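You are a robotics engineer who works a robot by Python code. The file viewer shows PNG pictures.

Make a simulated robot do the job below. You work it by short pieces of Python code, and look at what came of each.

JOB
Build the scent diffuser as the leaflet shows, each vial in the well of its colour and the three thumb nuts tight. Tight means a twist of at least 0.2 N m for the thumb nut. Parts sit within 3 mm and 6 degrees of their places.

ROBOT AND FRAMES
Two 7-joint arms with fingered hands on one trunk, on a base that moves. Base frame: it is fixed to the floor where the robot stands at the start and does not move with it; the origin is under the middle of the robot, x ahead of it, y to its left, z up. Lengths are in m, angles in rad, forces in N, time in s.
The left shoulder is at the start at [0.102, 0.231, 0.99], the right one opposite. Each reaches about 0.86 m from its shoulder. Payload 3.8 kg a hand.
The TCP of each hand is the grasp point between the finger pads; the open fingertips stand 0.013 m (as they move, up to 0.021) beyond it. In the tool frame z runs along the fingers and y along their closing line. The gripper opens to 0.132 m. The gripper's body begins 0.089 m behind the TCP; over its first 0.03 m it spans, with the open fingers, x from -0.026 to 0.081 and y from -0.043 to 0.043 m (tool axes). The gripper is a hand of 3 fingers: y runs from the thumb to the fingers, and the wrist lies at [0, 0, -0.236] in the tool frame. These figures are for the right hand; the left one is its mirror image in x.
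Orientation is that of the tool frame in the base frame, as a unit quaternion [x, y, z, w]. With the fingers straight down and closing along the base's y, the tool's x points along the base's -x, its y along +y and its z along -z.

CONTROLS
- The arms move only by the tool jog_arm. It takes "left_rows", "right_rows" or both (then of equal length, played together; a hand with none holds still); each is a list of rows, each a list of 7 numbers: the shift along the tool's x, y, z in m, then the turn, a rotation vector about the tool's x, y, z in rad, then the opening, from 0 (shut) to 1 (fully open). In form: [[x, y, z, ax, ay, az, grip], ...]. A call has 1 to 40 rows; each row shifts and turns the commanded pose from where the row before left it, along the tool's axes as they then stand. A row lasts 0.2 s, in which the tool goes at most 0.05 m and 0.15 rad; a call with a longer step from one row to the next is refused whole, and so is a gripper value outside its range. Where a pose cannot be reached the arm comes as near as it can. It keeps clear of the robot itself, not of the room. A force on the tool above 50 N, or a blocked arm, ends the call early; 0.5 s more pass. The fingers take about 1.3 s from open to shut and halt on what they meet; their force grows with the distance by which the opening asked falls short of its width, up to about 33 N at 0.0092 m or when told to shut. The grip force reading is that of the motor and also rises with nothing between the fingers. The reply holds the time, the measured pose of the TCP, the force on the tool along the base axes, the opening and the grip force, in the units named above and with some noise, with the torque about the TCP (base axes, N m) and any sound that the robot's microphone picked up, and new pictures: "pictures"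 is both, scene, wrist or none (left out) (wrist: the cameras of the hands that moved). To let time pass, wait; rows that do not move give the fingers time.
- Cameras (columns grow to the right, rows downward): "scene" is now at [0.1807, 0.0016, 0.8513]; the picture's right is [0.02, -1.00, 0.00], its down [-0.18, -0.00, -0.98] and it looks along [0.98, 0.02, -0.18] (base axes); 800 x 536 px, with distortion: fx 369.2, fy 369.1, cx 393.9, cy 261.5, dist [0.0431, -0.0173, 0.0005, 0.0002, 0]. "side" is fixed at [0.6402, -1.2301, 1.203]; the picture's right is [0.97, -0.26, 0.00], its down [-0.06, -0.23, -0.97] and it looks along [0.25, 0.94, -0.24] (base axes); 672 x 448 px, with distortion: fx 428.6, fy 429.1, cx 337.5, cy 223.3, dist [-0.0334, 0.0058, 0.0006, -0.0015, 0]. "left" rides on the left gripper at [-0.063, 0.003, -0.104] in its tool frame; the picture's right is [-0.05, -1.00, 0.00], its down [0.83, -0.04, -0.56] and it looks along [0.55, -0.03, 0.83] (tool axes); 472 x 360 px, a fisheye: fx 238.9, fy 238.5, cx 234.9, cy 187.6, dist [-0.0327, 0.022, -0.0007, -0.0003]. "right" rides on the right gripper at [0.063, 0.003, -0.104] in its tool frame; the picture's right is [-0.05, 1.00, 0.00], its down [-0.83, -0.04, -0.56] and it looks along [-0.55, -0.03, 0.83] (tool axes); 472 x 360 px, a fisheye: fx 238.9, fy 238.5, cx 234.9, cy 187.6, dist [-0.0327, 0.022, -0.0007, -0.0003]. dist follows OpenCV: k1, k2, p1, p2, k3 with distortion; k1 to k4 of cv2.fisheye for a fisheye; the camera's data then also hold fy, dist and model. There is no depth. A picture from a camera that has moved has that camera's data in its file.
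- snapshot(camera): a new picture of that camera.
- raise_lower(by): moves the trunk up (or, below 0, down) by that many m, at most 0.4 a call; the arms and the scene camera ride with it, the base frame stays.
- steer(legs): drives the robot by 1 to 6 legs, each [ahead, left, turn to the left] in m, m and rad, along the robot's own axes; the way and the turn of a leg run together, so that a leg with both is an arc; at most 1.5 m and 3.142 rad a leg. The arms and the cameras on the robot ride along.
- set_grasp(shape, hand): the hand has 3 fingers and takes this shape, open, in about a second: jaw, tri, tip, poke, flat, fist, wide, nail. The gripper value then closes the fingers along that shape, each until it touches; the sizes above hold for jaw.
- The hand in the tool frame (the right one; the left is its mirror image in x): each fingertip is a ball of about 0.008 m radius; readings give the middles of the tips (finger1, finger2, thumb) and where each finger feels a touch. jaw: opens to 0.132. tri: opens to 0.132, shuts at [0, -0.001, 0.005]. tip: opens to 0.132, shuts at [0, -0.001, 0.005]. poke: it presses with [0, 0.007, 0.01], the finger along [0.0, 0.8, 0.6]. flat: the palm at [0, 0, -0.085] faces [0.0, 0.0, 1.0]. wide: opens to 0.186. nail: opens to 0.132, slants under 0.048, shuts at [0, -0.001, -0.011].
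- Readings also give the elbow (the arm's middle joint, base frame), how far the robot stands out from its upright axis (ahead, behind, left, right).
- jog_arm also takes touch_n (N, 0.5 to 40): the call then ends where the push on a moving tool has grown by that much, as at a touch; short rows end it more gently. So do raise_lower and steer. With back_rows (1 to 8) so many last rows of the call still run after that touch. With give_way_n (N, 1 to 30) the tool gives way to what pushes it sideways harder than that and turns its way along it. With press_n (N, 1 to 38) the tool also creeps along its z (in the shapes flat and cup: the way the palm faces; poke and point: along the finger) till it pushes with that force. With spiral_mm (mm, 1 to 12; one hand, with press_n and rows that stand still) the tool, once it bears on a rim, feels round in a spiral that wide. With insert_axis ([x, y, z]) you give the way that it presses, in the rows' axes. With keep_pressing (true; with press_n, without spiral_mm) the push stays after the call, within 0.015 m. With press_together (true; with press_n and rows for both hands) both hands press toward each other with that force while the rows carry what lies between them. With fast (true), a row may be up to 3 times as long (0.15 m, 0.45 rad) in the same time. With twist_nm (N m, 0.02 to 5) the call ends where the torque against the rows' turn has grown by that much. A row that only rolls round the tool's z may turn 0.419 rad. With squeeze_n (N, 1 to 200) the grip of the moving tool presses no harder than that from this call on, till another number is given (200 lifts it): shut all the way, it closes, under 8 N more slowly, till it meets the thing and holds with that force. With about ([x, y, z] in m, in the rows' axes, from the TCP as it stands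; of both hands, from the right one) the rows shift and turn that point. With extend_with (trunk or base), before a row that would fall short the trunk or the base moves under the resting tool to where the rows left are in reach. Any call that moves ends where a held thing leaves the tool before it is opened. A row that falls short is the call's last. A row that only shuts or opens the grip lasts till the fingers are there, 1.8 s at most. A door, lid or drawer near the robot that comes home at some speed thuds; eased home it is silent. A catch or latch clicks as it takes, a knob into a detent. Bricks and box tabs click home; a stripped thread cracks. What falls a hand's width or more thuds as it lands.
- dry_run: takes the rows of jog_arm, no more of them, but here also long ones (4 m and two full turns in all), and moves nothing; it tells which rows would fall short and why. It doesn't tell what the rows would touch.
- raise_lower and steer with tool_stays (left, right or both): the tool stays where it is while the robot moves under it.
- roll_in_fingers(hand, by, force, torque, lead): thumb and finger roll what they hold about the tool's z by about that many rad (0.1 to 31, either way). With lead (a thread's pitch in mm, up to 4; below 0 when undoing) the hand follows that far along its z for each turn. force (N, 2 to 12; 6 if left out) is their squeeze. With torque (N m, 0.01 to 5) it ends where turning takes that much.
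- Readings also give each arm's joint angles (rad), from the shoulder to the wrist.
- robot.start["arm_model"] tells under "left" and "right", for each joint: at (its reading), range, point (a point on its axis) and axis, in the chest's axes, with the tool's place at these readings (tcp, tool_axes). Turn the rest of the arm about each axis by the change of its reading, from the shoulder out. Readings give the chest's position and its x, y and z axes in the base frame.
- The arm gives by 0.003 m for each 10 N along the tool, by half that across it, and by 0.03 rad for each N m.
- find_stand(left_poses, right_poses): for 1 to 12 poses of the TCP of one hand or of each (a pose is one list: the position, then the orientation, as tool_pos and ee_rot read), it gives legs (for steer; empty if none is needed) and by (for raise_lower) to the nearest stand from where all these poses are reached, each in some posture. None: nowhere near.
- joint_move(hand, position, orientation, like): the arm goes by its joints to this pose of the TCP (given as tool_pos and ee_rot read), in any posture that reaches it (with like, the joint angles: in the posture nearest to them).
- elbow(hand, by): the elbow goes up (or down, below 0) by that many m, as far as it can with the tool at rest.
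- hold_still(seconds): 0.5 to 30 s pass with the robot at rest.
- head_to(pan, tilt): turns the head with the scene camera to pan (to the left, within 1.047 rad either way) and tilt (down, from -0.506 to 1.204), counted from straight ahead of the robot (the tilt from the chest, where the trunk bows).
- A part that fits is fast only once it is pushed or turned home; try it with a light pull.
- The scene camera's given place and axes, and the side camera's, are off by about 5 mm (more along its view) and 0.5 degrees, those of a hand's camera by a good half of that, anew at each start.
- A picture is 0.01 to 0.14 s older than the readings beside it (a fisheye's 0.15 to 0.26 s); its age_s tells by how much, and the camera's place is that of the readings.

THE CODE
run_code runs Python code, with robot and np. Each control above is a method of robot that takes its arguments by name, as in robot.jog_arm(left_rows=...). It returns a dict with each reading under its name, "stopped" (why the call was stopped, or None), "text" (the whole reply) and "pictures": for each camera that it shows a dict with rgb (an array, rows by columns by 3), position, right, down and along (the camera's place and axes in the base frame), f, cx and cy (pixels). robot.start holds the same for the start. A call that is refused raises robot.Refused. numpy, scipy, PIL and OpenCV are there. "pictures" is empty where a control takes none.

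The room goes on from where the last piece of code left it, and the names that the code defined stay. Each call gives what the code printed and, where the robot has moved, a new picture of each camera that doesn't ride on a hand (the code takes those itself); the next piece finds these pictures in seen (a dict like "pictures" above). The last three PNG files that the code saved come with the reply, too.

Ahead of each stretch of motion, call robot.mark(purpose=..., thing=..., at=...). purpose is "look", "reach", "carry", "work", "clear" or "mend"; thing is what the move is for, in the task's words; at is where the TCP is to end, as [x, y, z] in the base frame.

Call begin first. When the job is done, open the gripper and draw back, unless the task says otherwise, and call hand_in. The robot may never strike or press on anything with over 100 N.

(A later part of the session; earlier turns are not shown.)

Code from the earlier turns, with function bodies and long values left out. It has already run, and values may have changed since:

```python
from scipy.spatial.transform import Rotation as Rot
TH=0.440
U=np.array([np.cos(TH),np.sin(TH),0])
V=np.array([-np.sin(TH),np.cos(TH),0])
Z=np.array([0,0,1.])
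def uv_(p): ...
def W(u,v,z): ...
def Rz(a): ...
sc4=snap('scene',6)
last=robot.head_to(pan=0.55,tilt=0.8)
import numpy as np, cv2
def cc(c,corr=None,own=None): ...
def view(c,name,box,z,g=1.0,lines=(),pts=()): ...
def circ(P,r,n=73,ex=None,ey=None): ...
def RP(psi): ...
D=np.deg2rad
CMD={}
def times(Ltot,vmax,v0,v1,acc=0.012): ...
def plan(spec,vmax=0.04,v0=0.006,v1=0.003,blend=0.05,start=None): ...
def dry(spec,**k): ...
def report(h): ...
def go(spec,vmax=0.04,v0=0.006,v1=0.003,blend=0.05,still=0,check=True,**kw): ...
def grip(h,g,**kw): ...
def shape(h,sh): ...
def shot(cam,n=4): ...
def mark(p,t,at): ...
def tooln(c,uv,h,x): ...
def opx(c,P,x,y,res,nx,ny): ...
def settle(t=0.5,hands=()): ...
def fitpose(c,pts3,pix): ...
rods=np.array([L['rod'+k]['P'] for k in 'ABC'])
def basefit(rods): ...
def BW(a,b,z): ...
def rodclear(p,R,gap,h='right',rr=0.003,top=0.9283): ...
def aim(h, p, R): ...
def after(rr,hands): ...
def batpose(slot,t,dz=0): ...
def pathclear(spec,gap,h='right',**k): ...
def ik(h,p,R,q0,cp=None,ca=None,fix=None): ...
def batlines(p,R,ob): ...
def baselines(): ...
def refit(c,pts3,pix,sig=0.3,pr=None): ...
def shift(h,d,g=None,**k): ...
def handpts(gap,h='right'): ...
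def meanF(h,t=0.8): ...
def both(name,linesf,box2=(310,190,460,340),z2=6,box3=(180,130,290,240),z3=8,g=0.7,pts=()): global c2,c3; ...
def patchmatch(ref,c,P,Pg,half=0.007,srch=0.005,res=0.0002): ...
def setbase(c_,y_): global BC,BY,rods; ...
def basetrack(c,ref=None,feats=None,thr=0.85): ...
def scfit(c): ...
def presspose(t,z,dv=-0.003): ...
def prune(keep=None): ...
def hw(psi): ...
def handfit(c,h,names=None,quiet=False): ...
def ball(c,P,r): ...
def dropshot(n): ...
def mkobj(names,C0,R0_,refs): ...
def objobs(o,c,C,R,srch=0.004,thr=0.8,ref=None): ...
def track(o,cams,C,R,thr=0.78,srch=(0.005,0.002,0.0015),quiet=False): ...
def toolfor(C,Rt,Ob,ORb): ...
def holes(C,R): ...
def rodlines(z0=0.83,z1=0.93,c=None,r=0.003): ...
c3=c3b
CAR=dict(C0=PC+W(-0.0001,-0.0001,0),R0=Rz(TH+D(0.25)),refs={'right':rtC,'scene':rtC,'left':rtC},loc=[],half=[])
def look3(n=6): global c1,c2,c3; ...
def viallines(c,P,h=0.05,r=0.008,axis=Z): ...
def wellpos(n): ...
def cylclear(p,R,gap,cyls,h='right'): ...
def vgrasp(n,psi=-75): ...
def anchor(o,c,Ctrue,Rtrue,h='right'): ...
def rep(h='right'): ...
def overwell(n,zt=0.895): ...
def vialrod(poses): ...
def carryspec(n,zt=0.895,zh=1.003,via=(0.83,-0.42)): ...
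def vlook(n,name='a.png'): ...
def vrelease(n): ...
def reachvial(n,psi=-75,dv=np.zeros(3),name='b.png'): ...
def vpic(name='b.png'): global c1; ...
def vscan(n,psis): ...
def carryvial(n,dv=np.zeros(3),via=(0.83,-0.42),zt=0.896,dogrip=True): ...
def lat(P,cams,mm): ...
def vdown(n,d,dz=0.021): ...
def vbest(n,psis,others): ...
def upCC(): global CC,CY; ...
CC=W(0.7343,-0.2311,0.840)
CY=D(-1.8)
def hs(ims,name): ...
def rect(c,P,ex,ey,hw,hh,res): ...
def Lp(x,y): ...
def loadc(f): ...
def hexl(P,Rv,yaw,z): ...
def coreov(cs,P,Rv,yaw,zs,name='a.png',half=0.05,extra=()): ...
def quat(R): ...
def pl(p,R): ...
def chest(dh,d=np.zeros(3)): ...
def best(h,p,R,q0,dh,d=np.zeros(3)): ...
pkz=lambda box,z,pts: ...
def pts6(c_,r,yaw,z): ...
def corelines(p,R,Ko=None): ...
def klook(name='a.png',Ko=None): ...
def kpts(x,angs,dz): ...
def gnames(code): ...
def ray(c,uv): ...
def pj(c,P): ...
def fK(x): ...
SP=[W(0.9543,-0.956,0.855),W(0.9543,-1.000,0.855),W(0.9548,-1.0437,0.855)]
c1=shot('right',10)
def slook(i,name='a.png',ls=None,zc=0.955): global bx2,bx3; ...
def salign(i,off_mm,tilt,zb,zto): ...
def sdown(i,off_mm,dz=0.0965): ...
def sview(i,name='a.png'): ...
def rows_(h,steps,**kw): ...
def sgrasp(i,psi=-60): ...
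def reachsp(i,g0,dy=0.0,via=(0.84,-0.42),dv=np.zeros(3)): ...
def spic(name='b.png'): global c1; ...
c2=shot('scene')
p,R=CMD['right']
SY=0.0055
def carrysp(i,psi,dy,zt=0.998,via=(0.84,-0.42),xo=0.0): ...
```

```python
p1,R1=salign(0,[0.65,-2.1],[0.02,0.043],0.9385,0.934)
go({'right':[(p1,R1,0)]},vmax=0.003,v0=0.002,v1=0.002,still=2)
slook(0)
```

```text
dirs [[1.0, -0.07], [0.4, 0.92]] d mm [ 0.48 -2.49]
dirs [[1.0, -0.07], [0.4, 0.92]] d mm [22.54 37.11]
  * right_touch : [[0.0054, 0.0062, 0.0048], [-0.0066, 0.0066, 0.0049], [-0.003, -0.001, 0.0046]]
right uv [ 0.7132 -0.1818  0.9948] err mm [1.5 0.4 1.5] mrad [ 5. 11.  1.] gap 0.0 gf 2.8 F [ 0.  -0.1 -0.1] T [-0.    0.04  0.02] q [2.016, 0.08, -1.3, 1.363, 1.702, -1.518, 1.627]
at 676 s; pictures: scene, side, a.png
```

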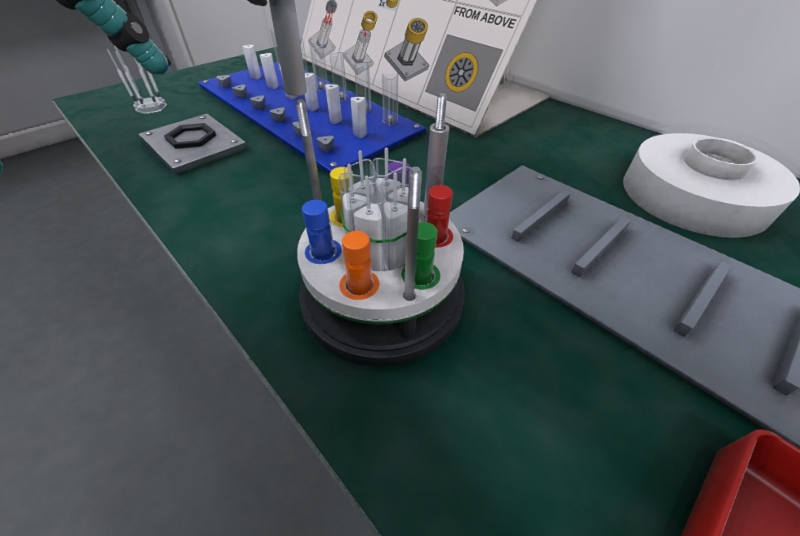

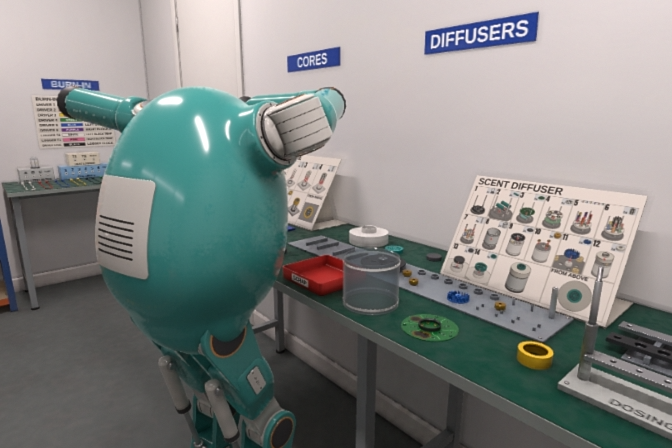

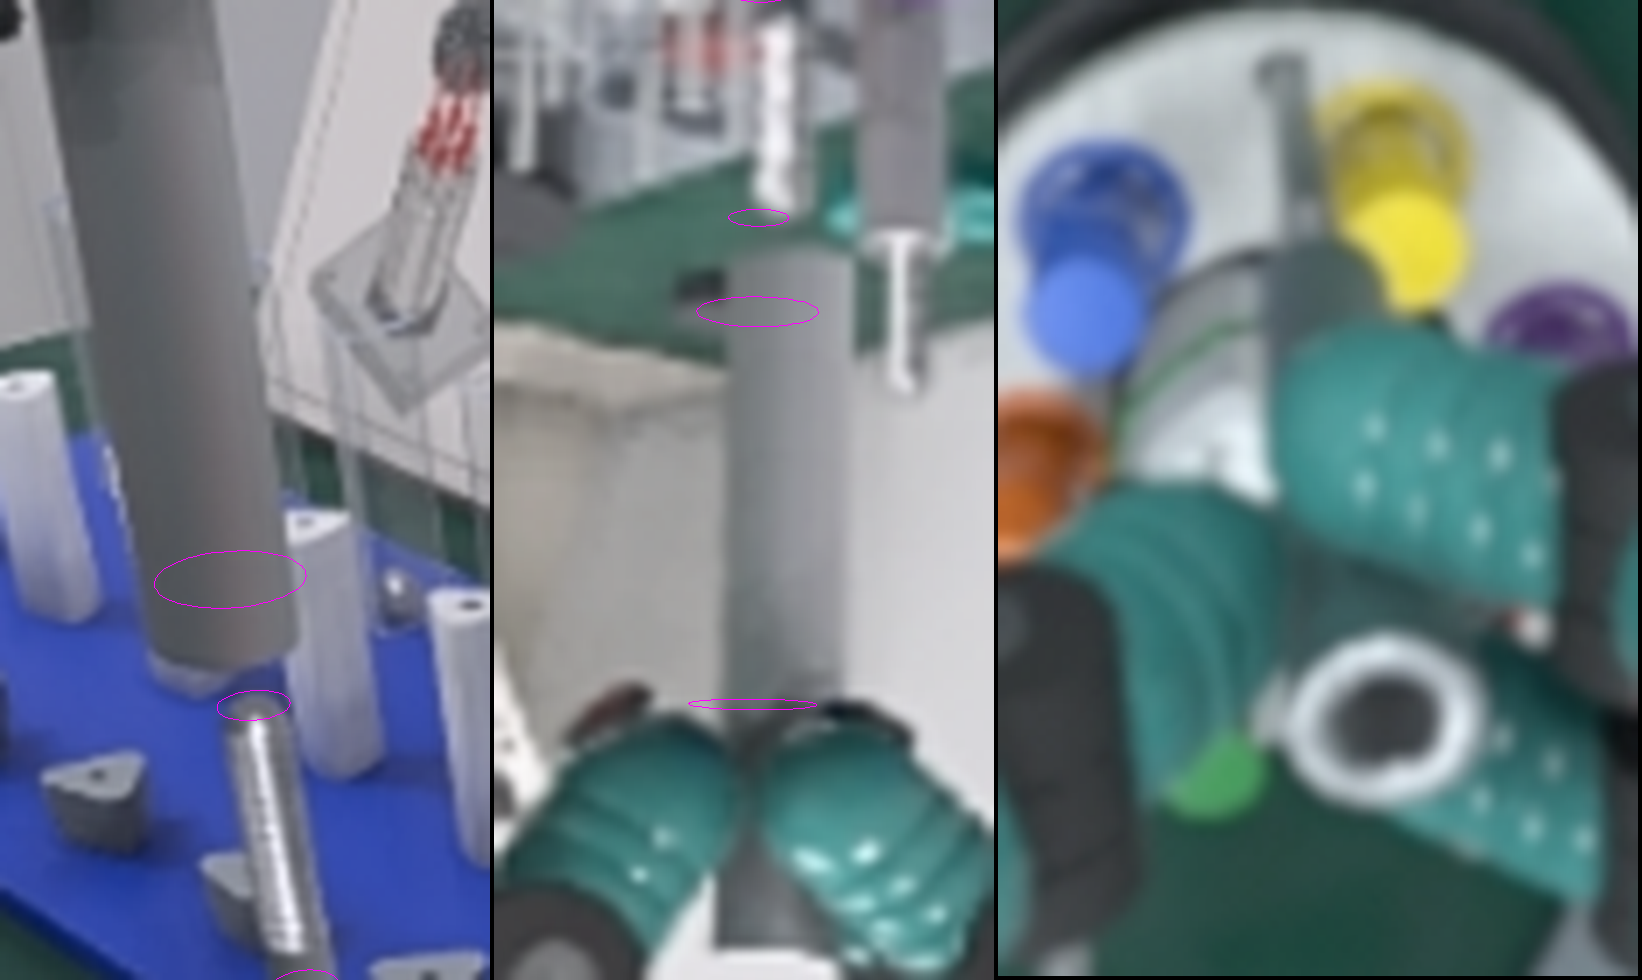

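```python
p1,R1=salign(0,[-1.6,1.0],[0.0,0.0],0.935,0.933)
go({'right':[(p1,R1,0)]},vmax=0.002,v0=0.0015,v1=0.0015,still=2)
slook(0)
```

```text
dirs [[1.0, -0.07], [0.4, 0.92]] d mm [-1.49  1.73]
dirs [[1.0, -0.07], [0.4, 0.92]] d mm [0. 0.]
  * right_touch : [[0.0052, 0.0063, 0.0054], [-0.005, 0.0075, 0.005], [-0.0018, -0.0006, 0.0051]]
right uv [ 0.714  -0.1852  0.9918] err mm [ 1.7 -0.7  0.5] mrad [ 5. 11.  1.] gap 0.0 gf 3.1 F [-0.4  0.1 -0.3] T [-0.02 -0.    0.01] q [2.011, 0.084, -1.304, 1.372, 1.698, -1.515, 1.628]
at 684 s; pictures: scene, side, a.png
```

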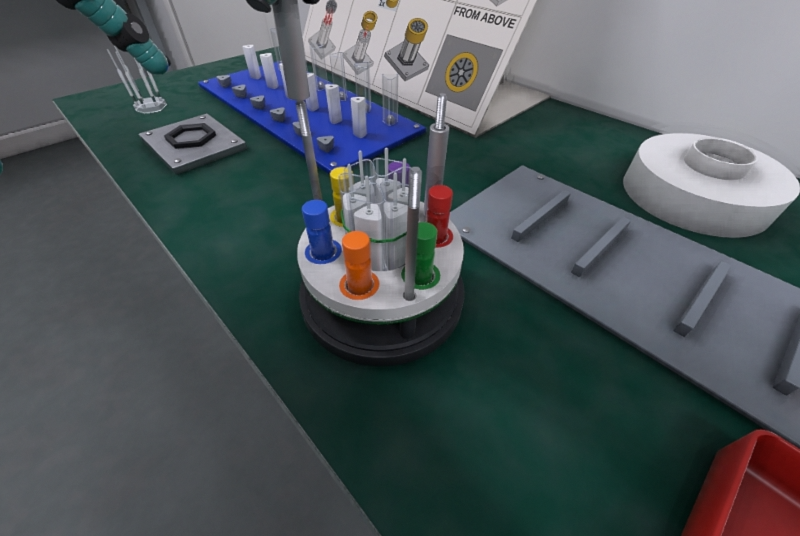

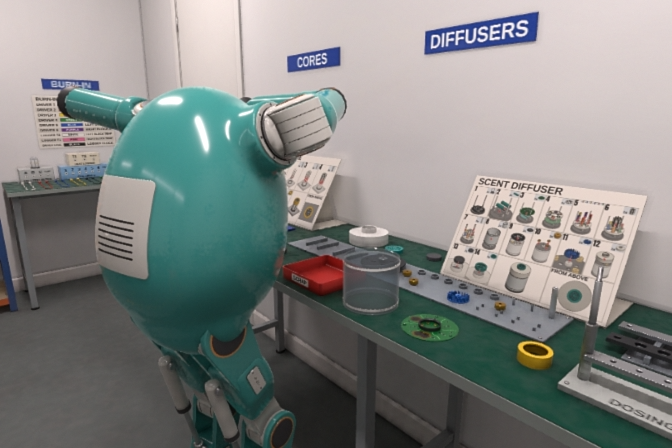

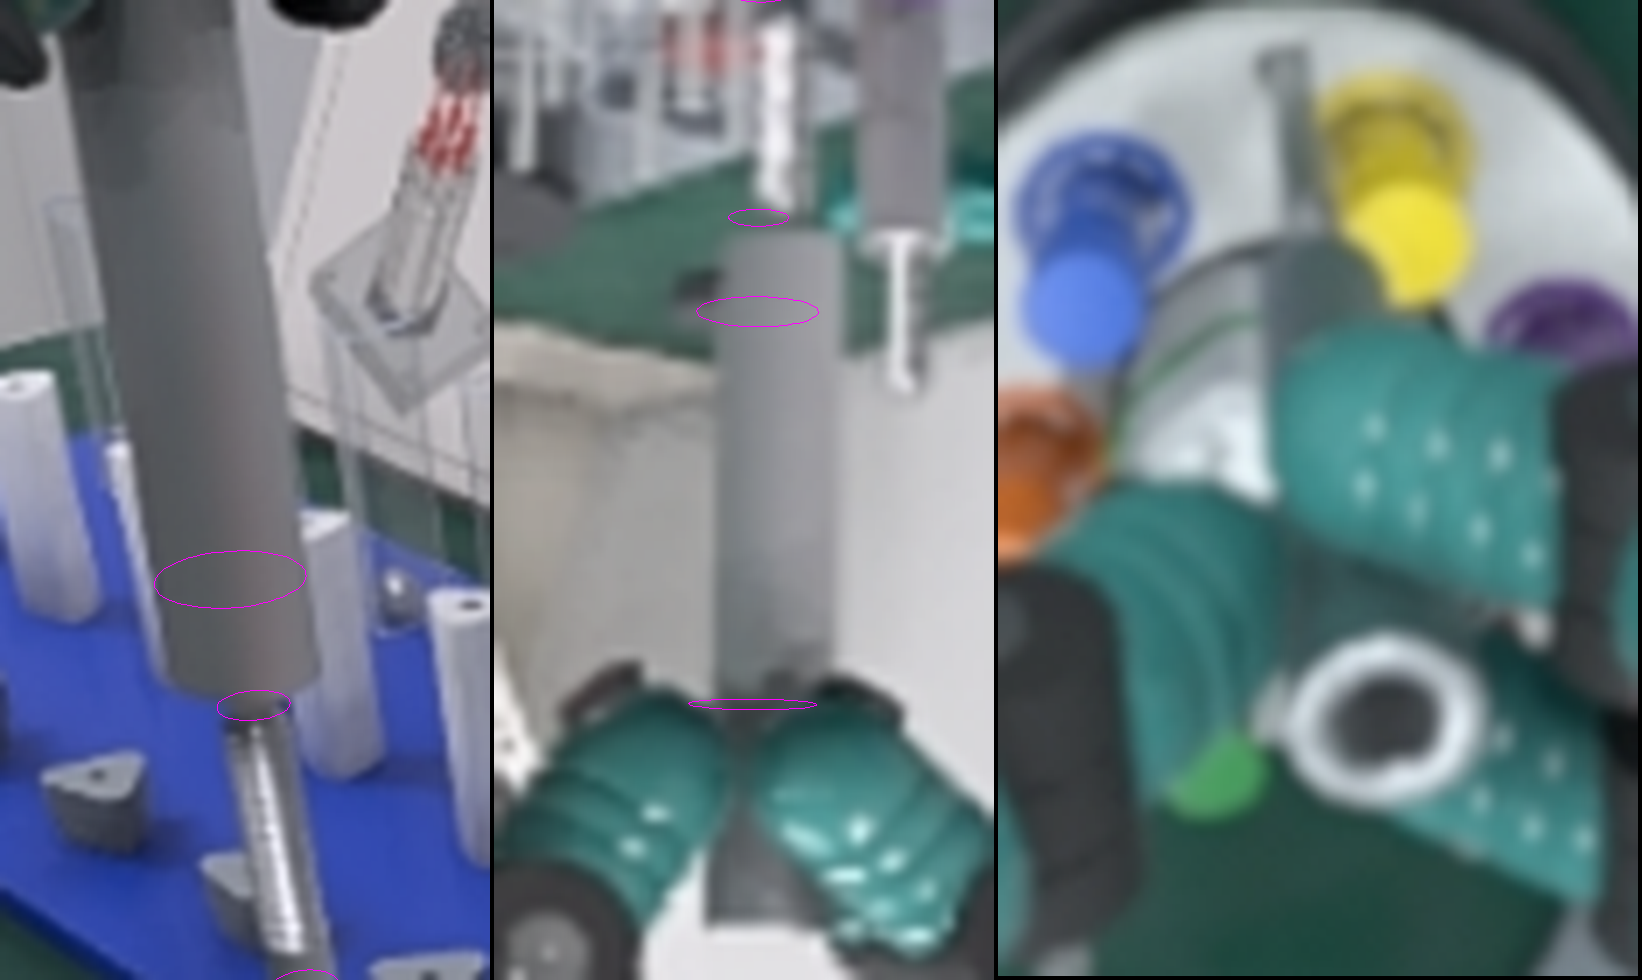

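```python
def sdown(i,off_mm,top_mm,dz):
    rd=rods[i]*[1,1,0]+Z*0.94;d=lat(rd,[c2,c3],off_mm);d2=lat(rd,[c2,c3],top_mm);p,R=CMD['right']
    go({'right':[(p-d-Z*0.001,R,0),(p-d-Z*0.008,R,0),(p-d2-Z*0.055,R,0),(p-d2-Z*dz,R,0)]},vmax=0.005,v0=0.0006,v1=0.0012,blend=0.0003,touch_n=3.5)
    print(last['stopped']);sview(i)
def sview(i,name='a.png'):
    c=shot('scene');rd=rods[i]*[1,1,0];x2,y2=pj(c,rd+Z*0.885).ravel()
    view(c,name,(int(x2-60),int(y2-90),int(x2+60),int(y2+85)),5,0.9,lines=[circ(rd+Z*z_,0.006) for z_ in (0.8405,0.9088)])
sdown(0,[-0.4,0],[1.3,0],0.0925)
```

```text
dirs [[1.0, -0.07], [0.4, 0.92]] d mm [-0.39  0.17]
dirs [[1.0, -0.07], [0.4, 0.92]] d mm [ 1.27 -0.55]
  * right_touch : [[0.0046, 0.0062, 0.0042], [-0.006, 0.0078, 0.0047], [-0.0023, 0.0012, 0.0034]]
right uv [ 0.7119 -0.1833  0.9009] err mm [0.5 0.1 2.1] mrad [ 0. 12.  0.] gap 0.0006 gf 2.6 F [1.1 1.6 0.5] T [ 0.04 -0.04  0.01] q [1.89, 0.024, -1.44, 1.365, 1.59, -1.384, 1.648]
None
at 694 s; pictures: scene, side, a.png
```

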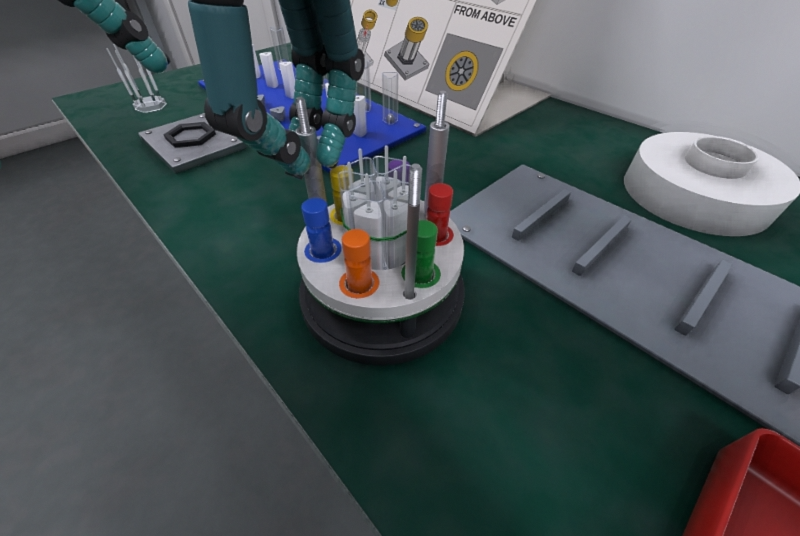

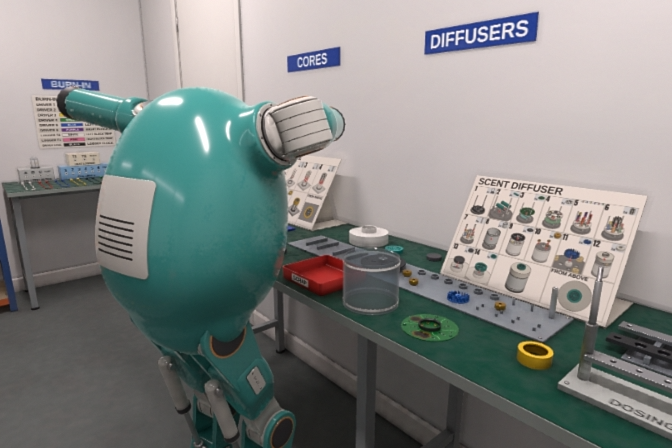

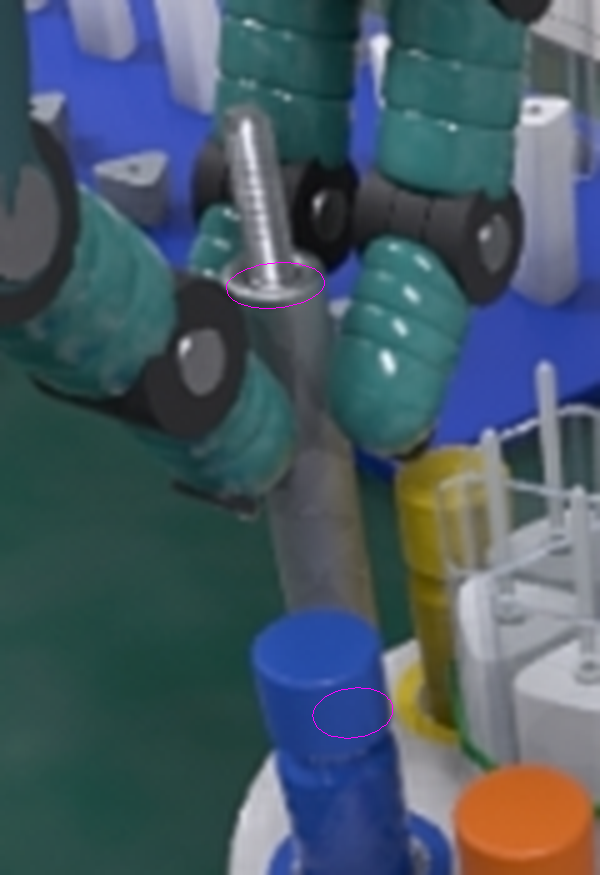

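```python
def srelease():
    mark('clear','spacer sleeve',CMD['right'][0]+Z*0.09)
    rows_('right',[(-Z*0.0006,g_) for g_ in np.linspace(0.02,0.08,4)]+[(Z*0,0.08)])
    return last.get('right_touch')
t_=srelease();print(t_,last['right_fingertips'])
SY=0.005
if last['right_fingertips'][0][1]>0.011 and last['right_fingertips'][1][1]>0.011:
    reachsp(2,0.16,dy=0.002,dv=-U*0.001-V*0.002)
    c2=shot('scene');print(uv_(track(CAR,[c2],CC,Rz(TH+CY),quiet=True)[0]))
```

```text
right uv [ 0.7103 -0.1824  0.8986] err mm [-1.1  0.9  2.2] mrad [ 5. 11.  1.] gap 0.0086 gf 0.1 F [ 0.1 -1.  -0.3] T [ 0.01  0.03 -0.01] q [1.887, 0.023, -1.442, 1.363, 1.587, -1.382, 1.648]
None [[0.0117, 0.0133, 0.0057], [-0.013, 0.0146, 0.0063], [-0.0002, -0.0133, 0.0042]]
right uv [ 0.9533 -1.0451  0.8473] err mm [2.8 1.5 0.3] mrad [-5.  7. -0.] gap 0.0241 gf 0.0 F [ 0.3 -0.6 -0.3] T [-0.02 -0.01 -0.02] q [1.157, 1.772, -1.662, 1.215, 2.121, -1.016, -0.71]
[ 0.7343 -0.2311  0.84  ]
at 705 s; pictures: scene, side, b.png
```

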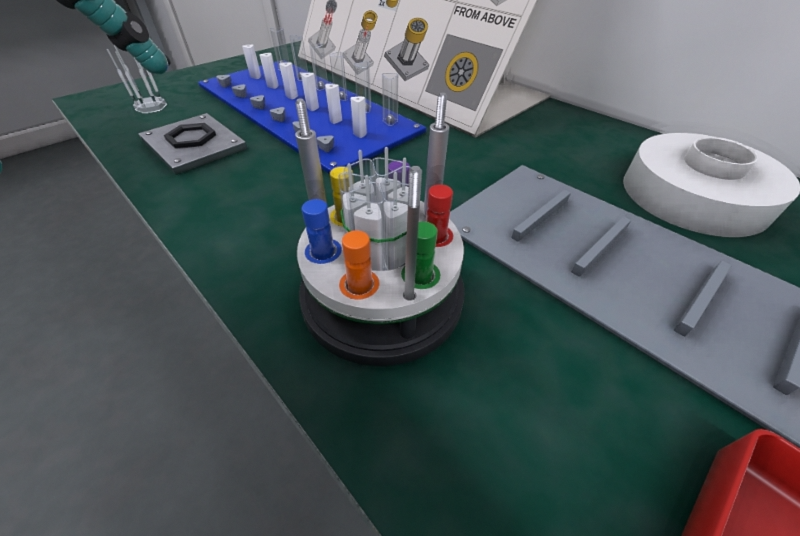

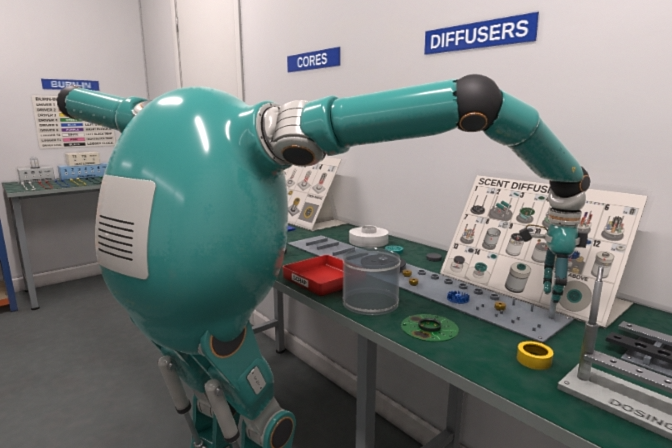

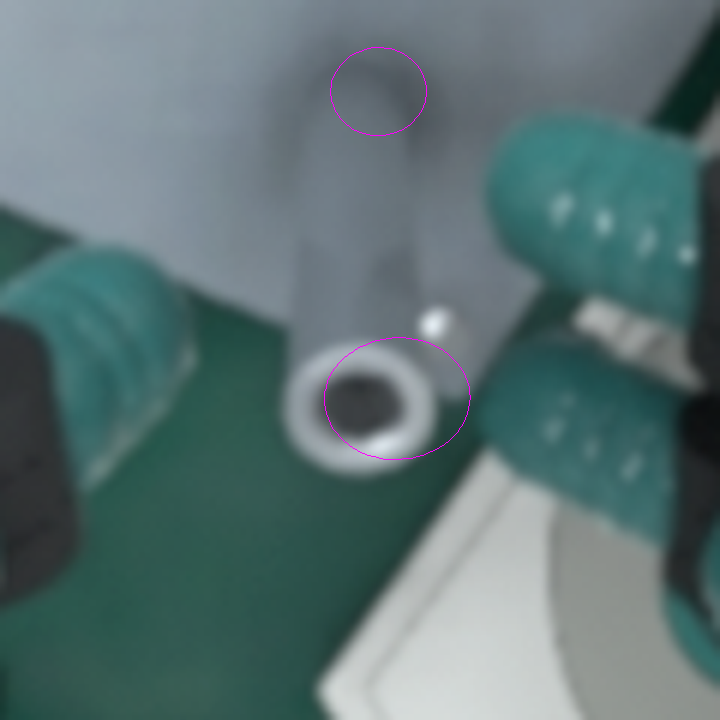

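```python
p,R=CMD['right']
shift('right',R@[-0.0006,-0.003,0],g=0.14,v0=0.002,v1=0.002)
grip('right',0,squeeze_n=5);print(last['right_fingertips'])
assert last.get('right_touch') is not None and sum(t is not None for t in last['right_touch'])>=2
spic()
SY=0.0055
carrysp(2,-95,-0.001,zt=1.001)
```

```text
right uv [ 0.9497 -1.0485  0.8476] err mm [1.5 0.2 0.6] mrad [-6.  8. -0.] gap 0.0224 gf 4.9 F [-0.1  0.4  0.6] T [ 0.01 -0.    0.02] q [1.152, 1.777, -1.662, 1.216, 2.124, -1.014, -0.717]
  * right_touch : [[0.0049, 0.0058, 0.005], [-0.0063, 0.0052, 0.0048], [-0.0023, -0.0024, 0.0027]]
right uv [ 0.95   -1.0483  0.8476] err mm [1.8 0.3 0.6] mrad [-6.  8. -0.] gap 0.0027 gf 4.4 F [ 0.6 -0.7  0.7] T [ 0.03 -0.   -0.02] q [1.152, 1.777, -1.662, 1.216, 2.124, -1.014, -0.717]
[[0.0115, 0.0068, 0.0043], [-0.012, 0.0083, 0.0054], [-0.0001, -0.0098, 0.0048]]
  * right_touch : [[0.0046, 0.0064, 0.004], [-0.0058, 0.0044, 0.0046], [-0.0008, -0.0024, 0.0032]]
right uv [ 0.7091 -0.2799  1.0017] err mm [-1.2 -1.3  0.7] mrad [ 6. 10. -0.] gap 0.001 gf 3.4 F [ 0.   0.3 -0.4] T [0.   0.03 0.02] q [1.988, 0.354, -1.307, 1.784, 1.775, -1.494, 2.206]
at 722 s; pictures: scene, side, b.png, a.png
```

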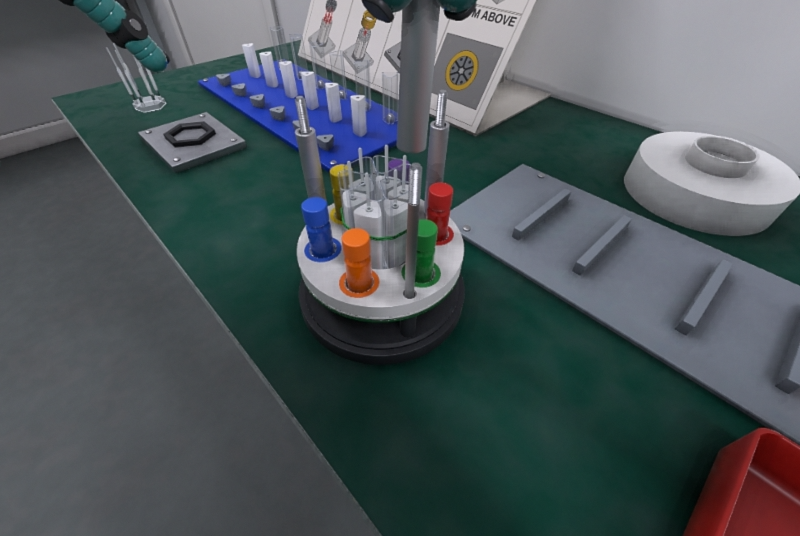

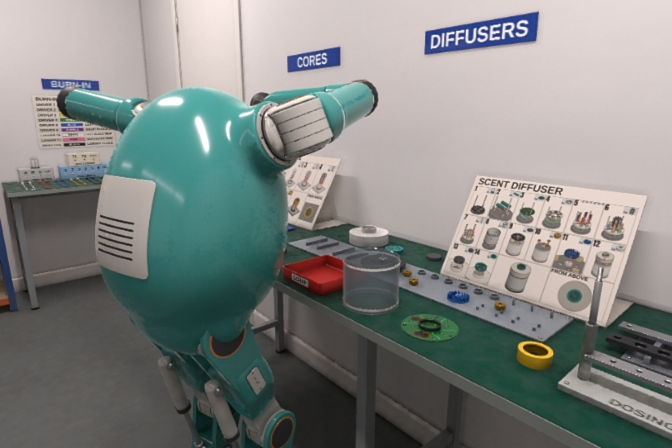

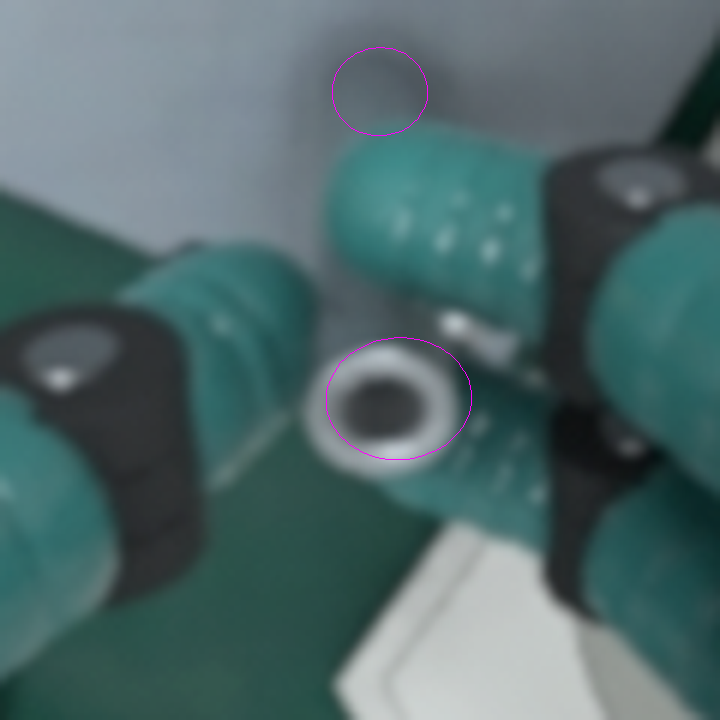

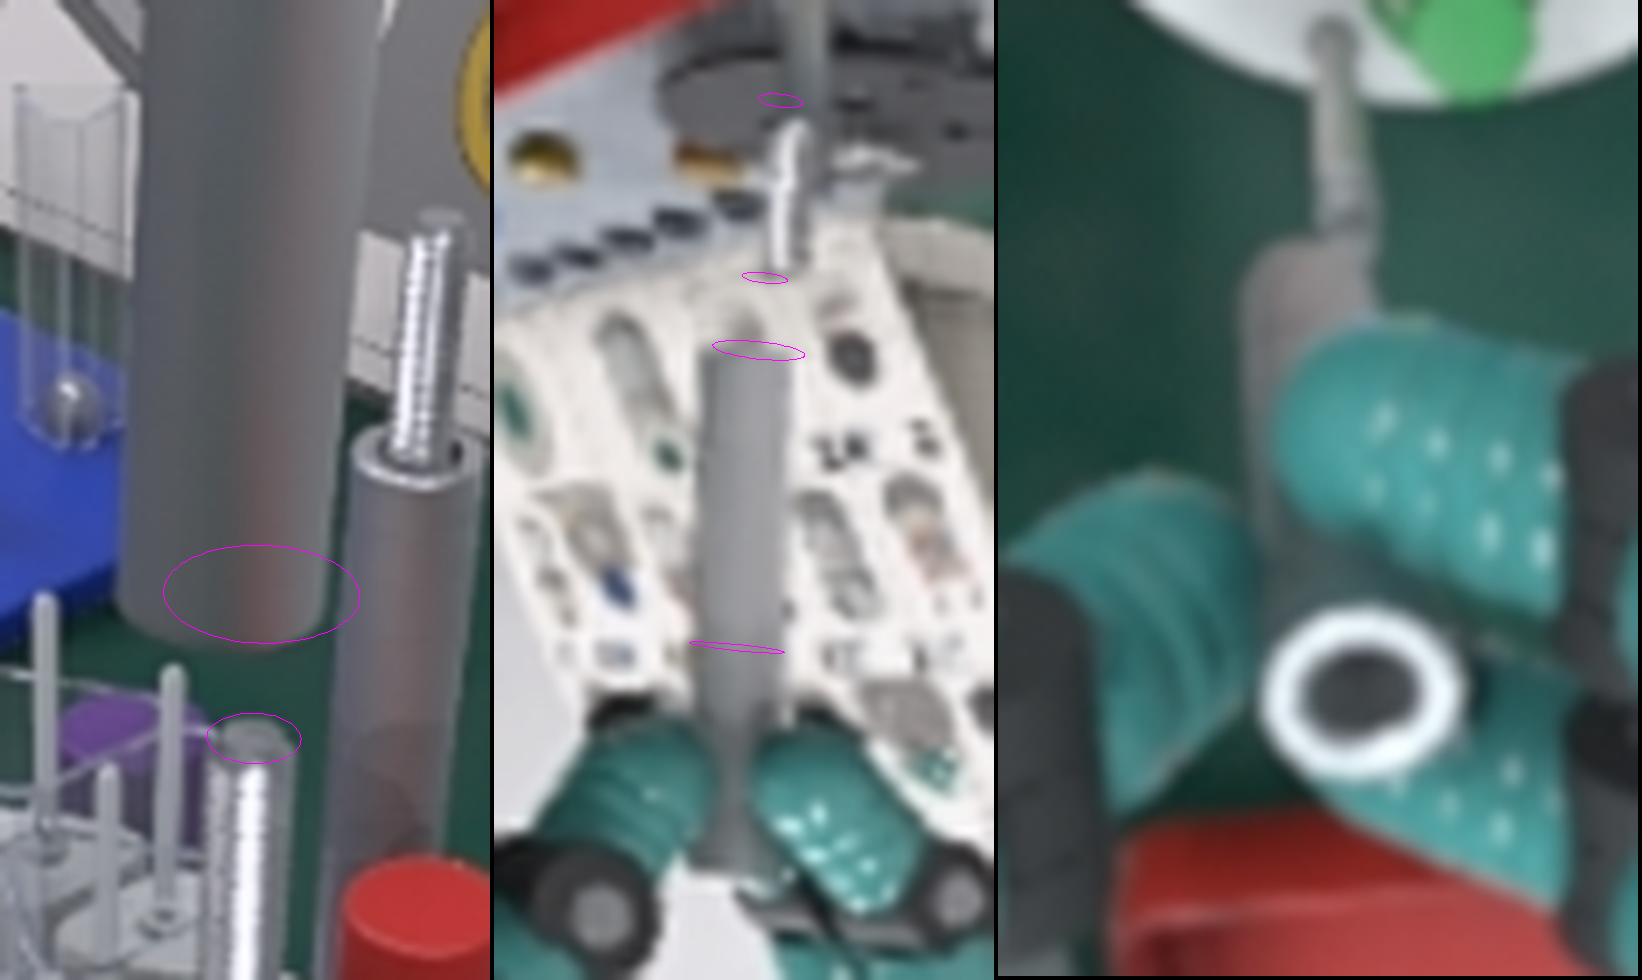

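```python
p1,R1=salign(2,[-2.5,-4.5],[0.025,0.042],0.9395,0.9335)
go({'right':[(p1,R1,0)]},vmax=0.003,v0=0.002,v1=0.002,still=2)
slook(2)
```

```text
dirs [[0.93, -0.37], [0.58, 0.81]] d mm [-3.81 -2.8 ]
dirs [[0.93, -0.37], [0.58, 0.81]] d mm [36.98 25.15]
  * right_touch : [[0.0046, 0.005, 0.0049], [-0.0061, 0.0052, 0.0057], [-0.0002, -0.0016, 0.0039]]
right uv [ 0.7132 -0.2785  0.9948] err mm [ 0.9 -0.4 -0.1] mrad [ 1. 10.  3.] gap 0.0015 gf 3.6 F [-0.2  0.1  0.1] T [-0.    0.02  0.  ] q [1.998, 0.346, -1.328, 1.805, 1.733, -1.489, 2.236]
at 731 s; pictures: scene, side, a.png
```

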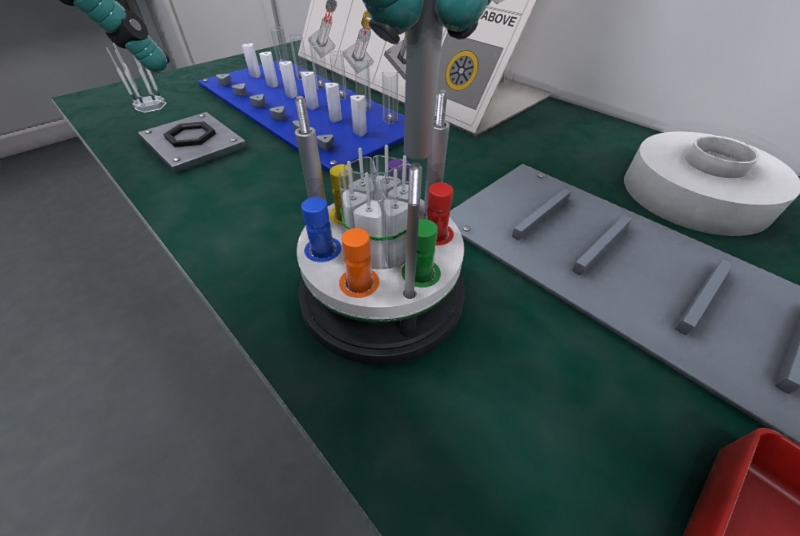

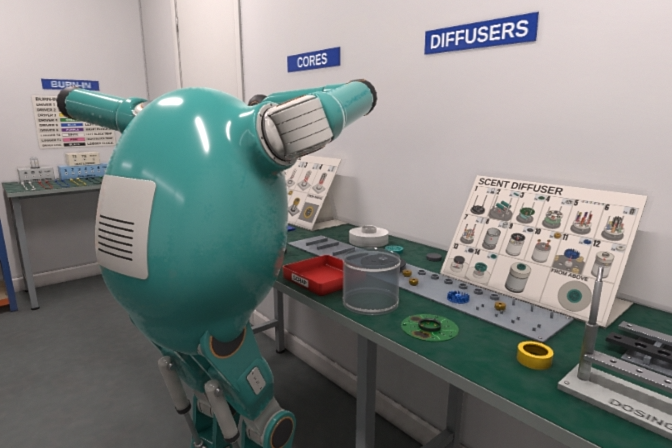

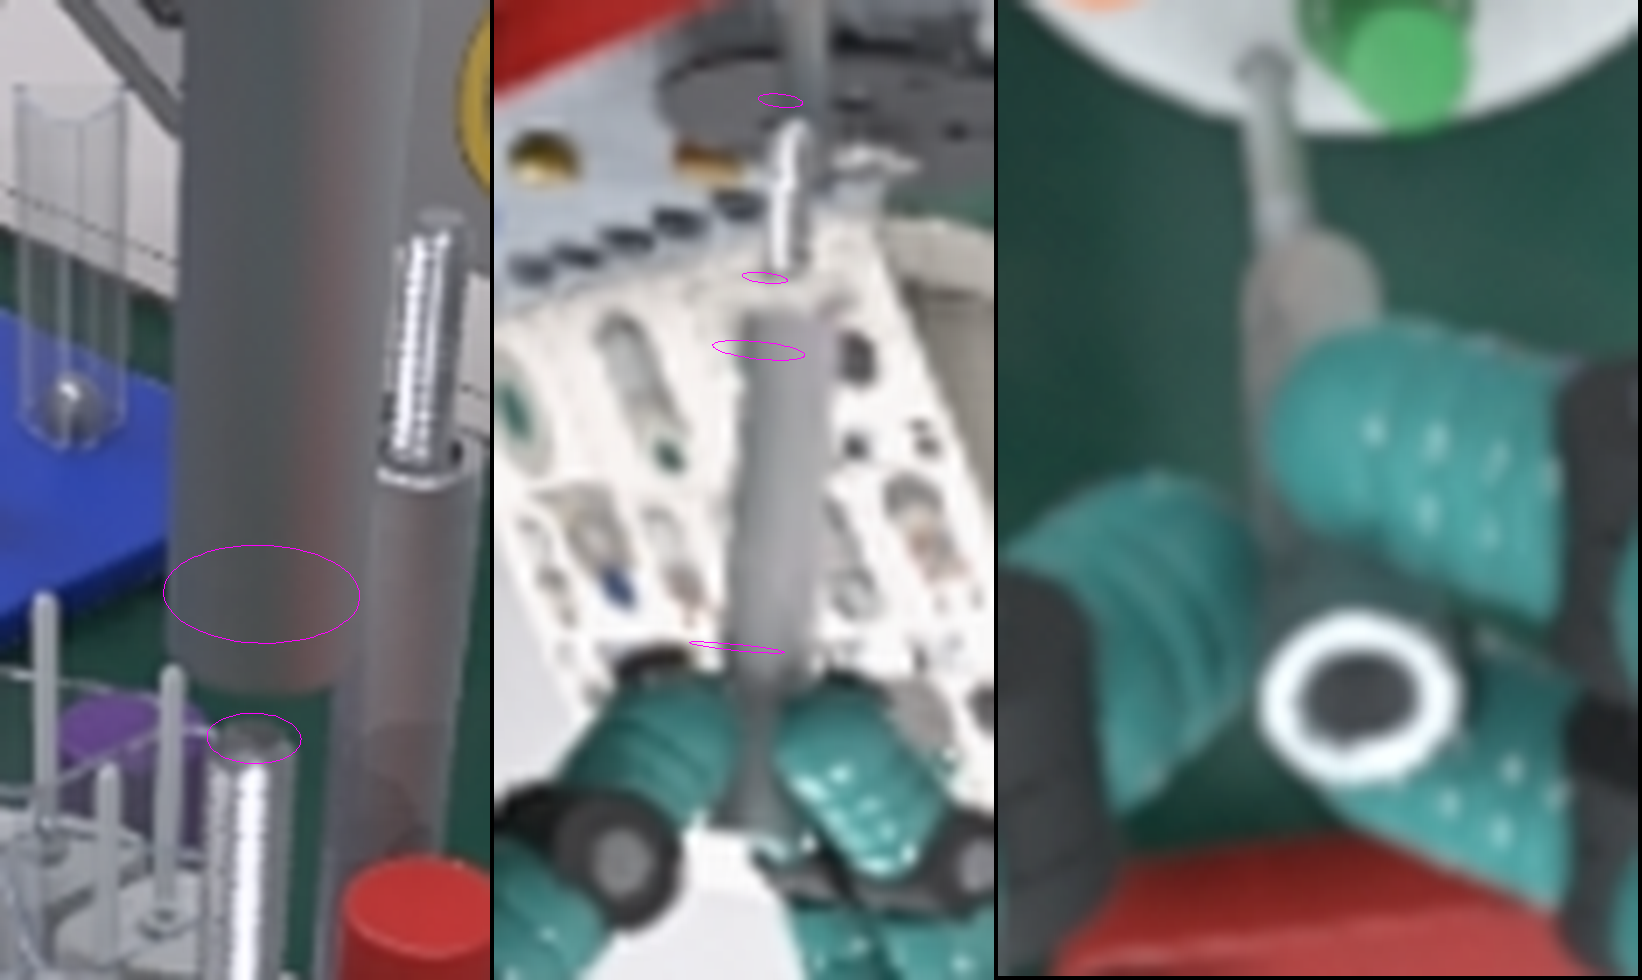

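```python
def sdown(i,off_mm,top_mm,dz,gap=0.002):
    rd=rods[i]*[1,1,0]+Z*0.94;d=lat(rd,[c2,c3],off_mm);d2=lat(rd,[c2,c3],top_mm);p,R=CMD['right']
    go({'right':[(p-d-Z*(gap-0.001),R,0),(p-d-Z*(gap+0.006),R,0),(p-d2-Z*0.055,R,0),(p-d2-Z*dz,R,0)]},vmax=0.005,v0=0.0006,v1=0.0012,blend=0.0003,touch_n=3.5)
    print(last['stopped']);sview(i)
sdown(2,[0.65,0.8],[0.7,1.0],0.0955,gap=0.005)
```

```text
dirs [[0.93, -0.37], [0.58, 0.81]] d mm [0.85 0.37]
dirs [[0.93, -0.37], [0.58, 0.81]] d mm [0.97 0.54]
  * right_touch : [[0.0069, 0.0058, 0.0057], [-0.007, 0.0052, 0.0056], [-0.0009, -0.0026, 0.004]]
right uv [ 0.7106 -0.2788  0.9008] err mm [-0.6 -0.6  1.4] mrad [ 1. 10.  3.] gap 0.0001 gf 4.8 F [0.1 0.6 1.7] T [-0.03 -0.01  0.  ] q [1.868, 0.279, -1.484, 1.806, 1.557, -1.365, 2.272]
None
at 741 s; pictures: scene, side, a.png
```

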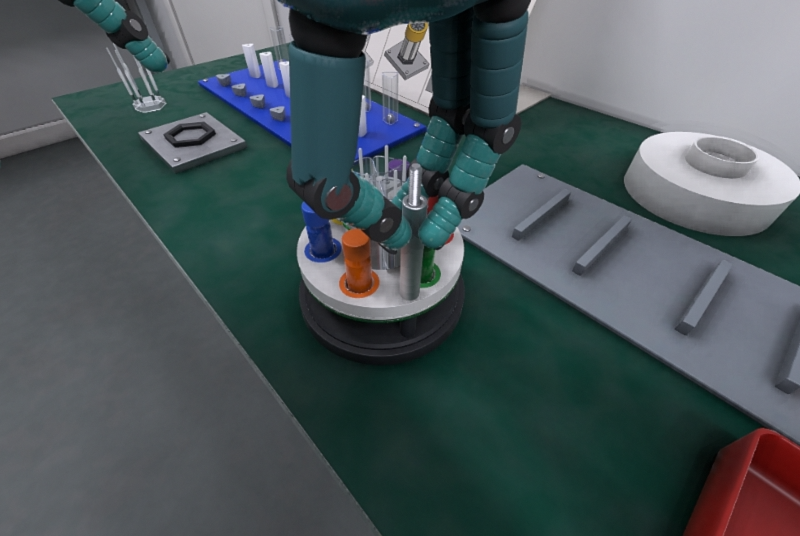

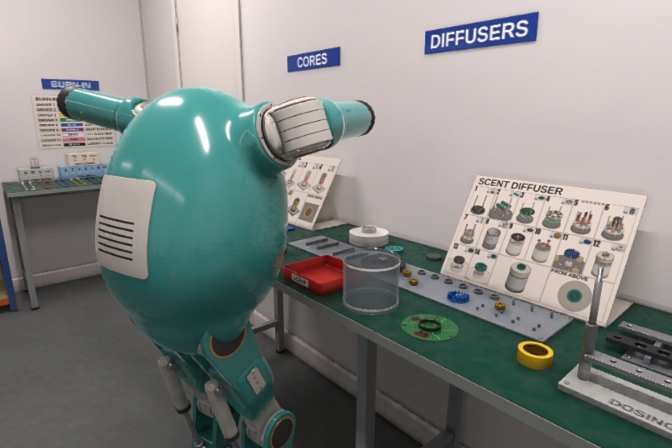

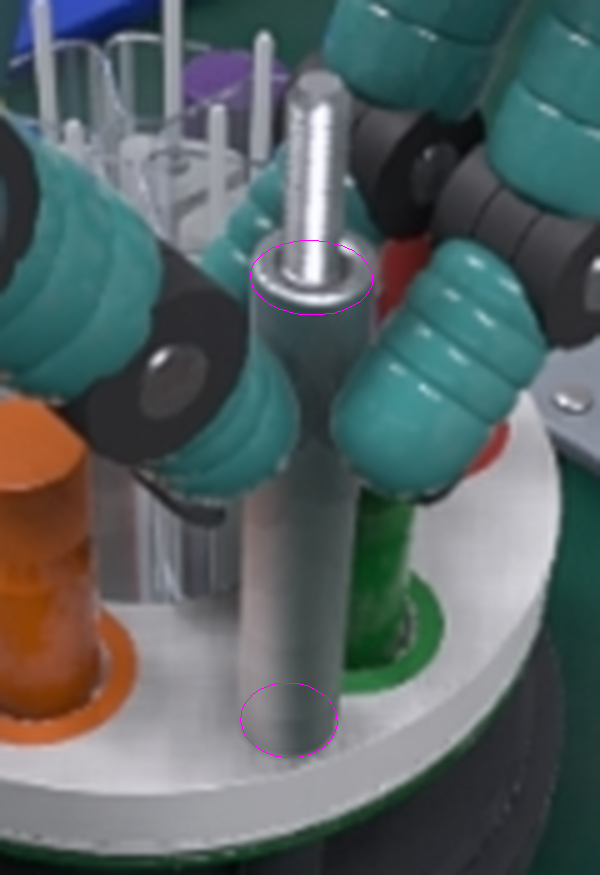

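```python
SH0=W(0.719,-0.722,0.7805)
cs=shot('side',8)
ims=[]
for nm in ['sc4','cs','sc1','rt5']:
    c=globals()[nm];a=pj(c,np.array([SH0+Z*0.055,SH0+Z*0.055+cc(c)['right']*0.1]));print(nm,a.round(),uv_(cc(c)['position']).round(3))
ls=[circ(SH0,0.0675),circ(SH0+Z*0.11,0.0675)]
view(sc4,'a.png',(400,260,800,536),3,0.9,lines=ls)
view(cs,'b.png',(325,235,415,325),10,0.9,lines=ls)
```

```text
sc4 [[613. 390.]
 [754. 391.]] [ 0.635 -0.486  1.048]
cs [[370. 280.]
 [413. 280.]] [ 0.054 -1.388  1.206]
sc1 [[564. 309.]
 [613. 309.]] [ 0.183 -0.082  1.077]
rt5 [[129.  16.]
 [192.   7.]] [ 0.754 -0.547  1.209]
at 747 s; pictures: a.png, b.png
```

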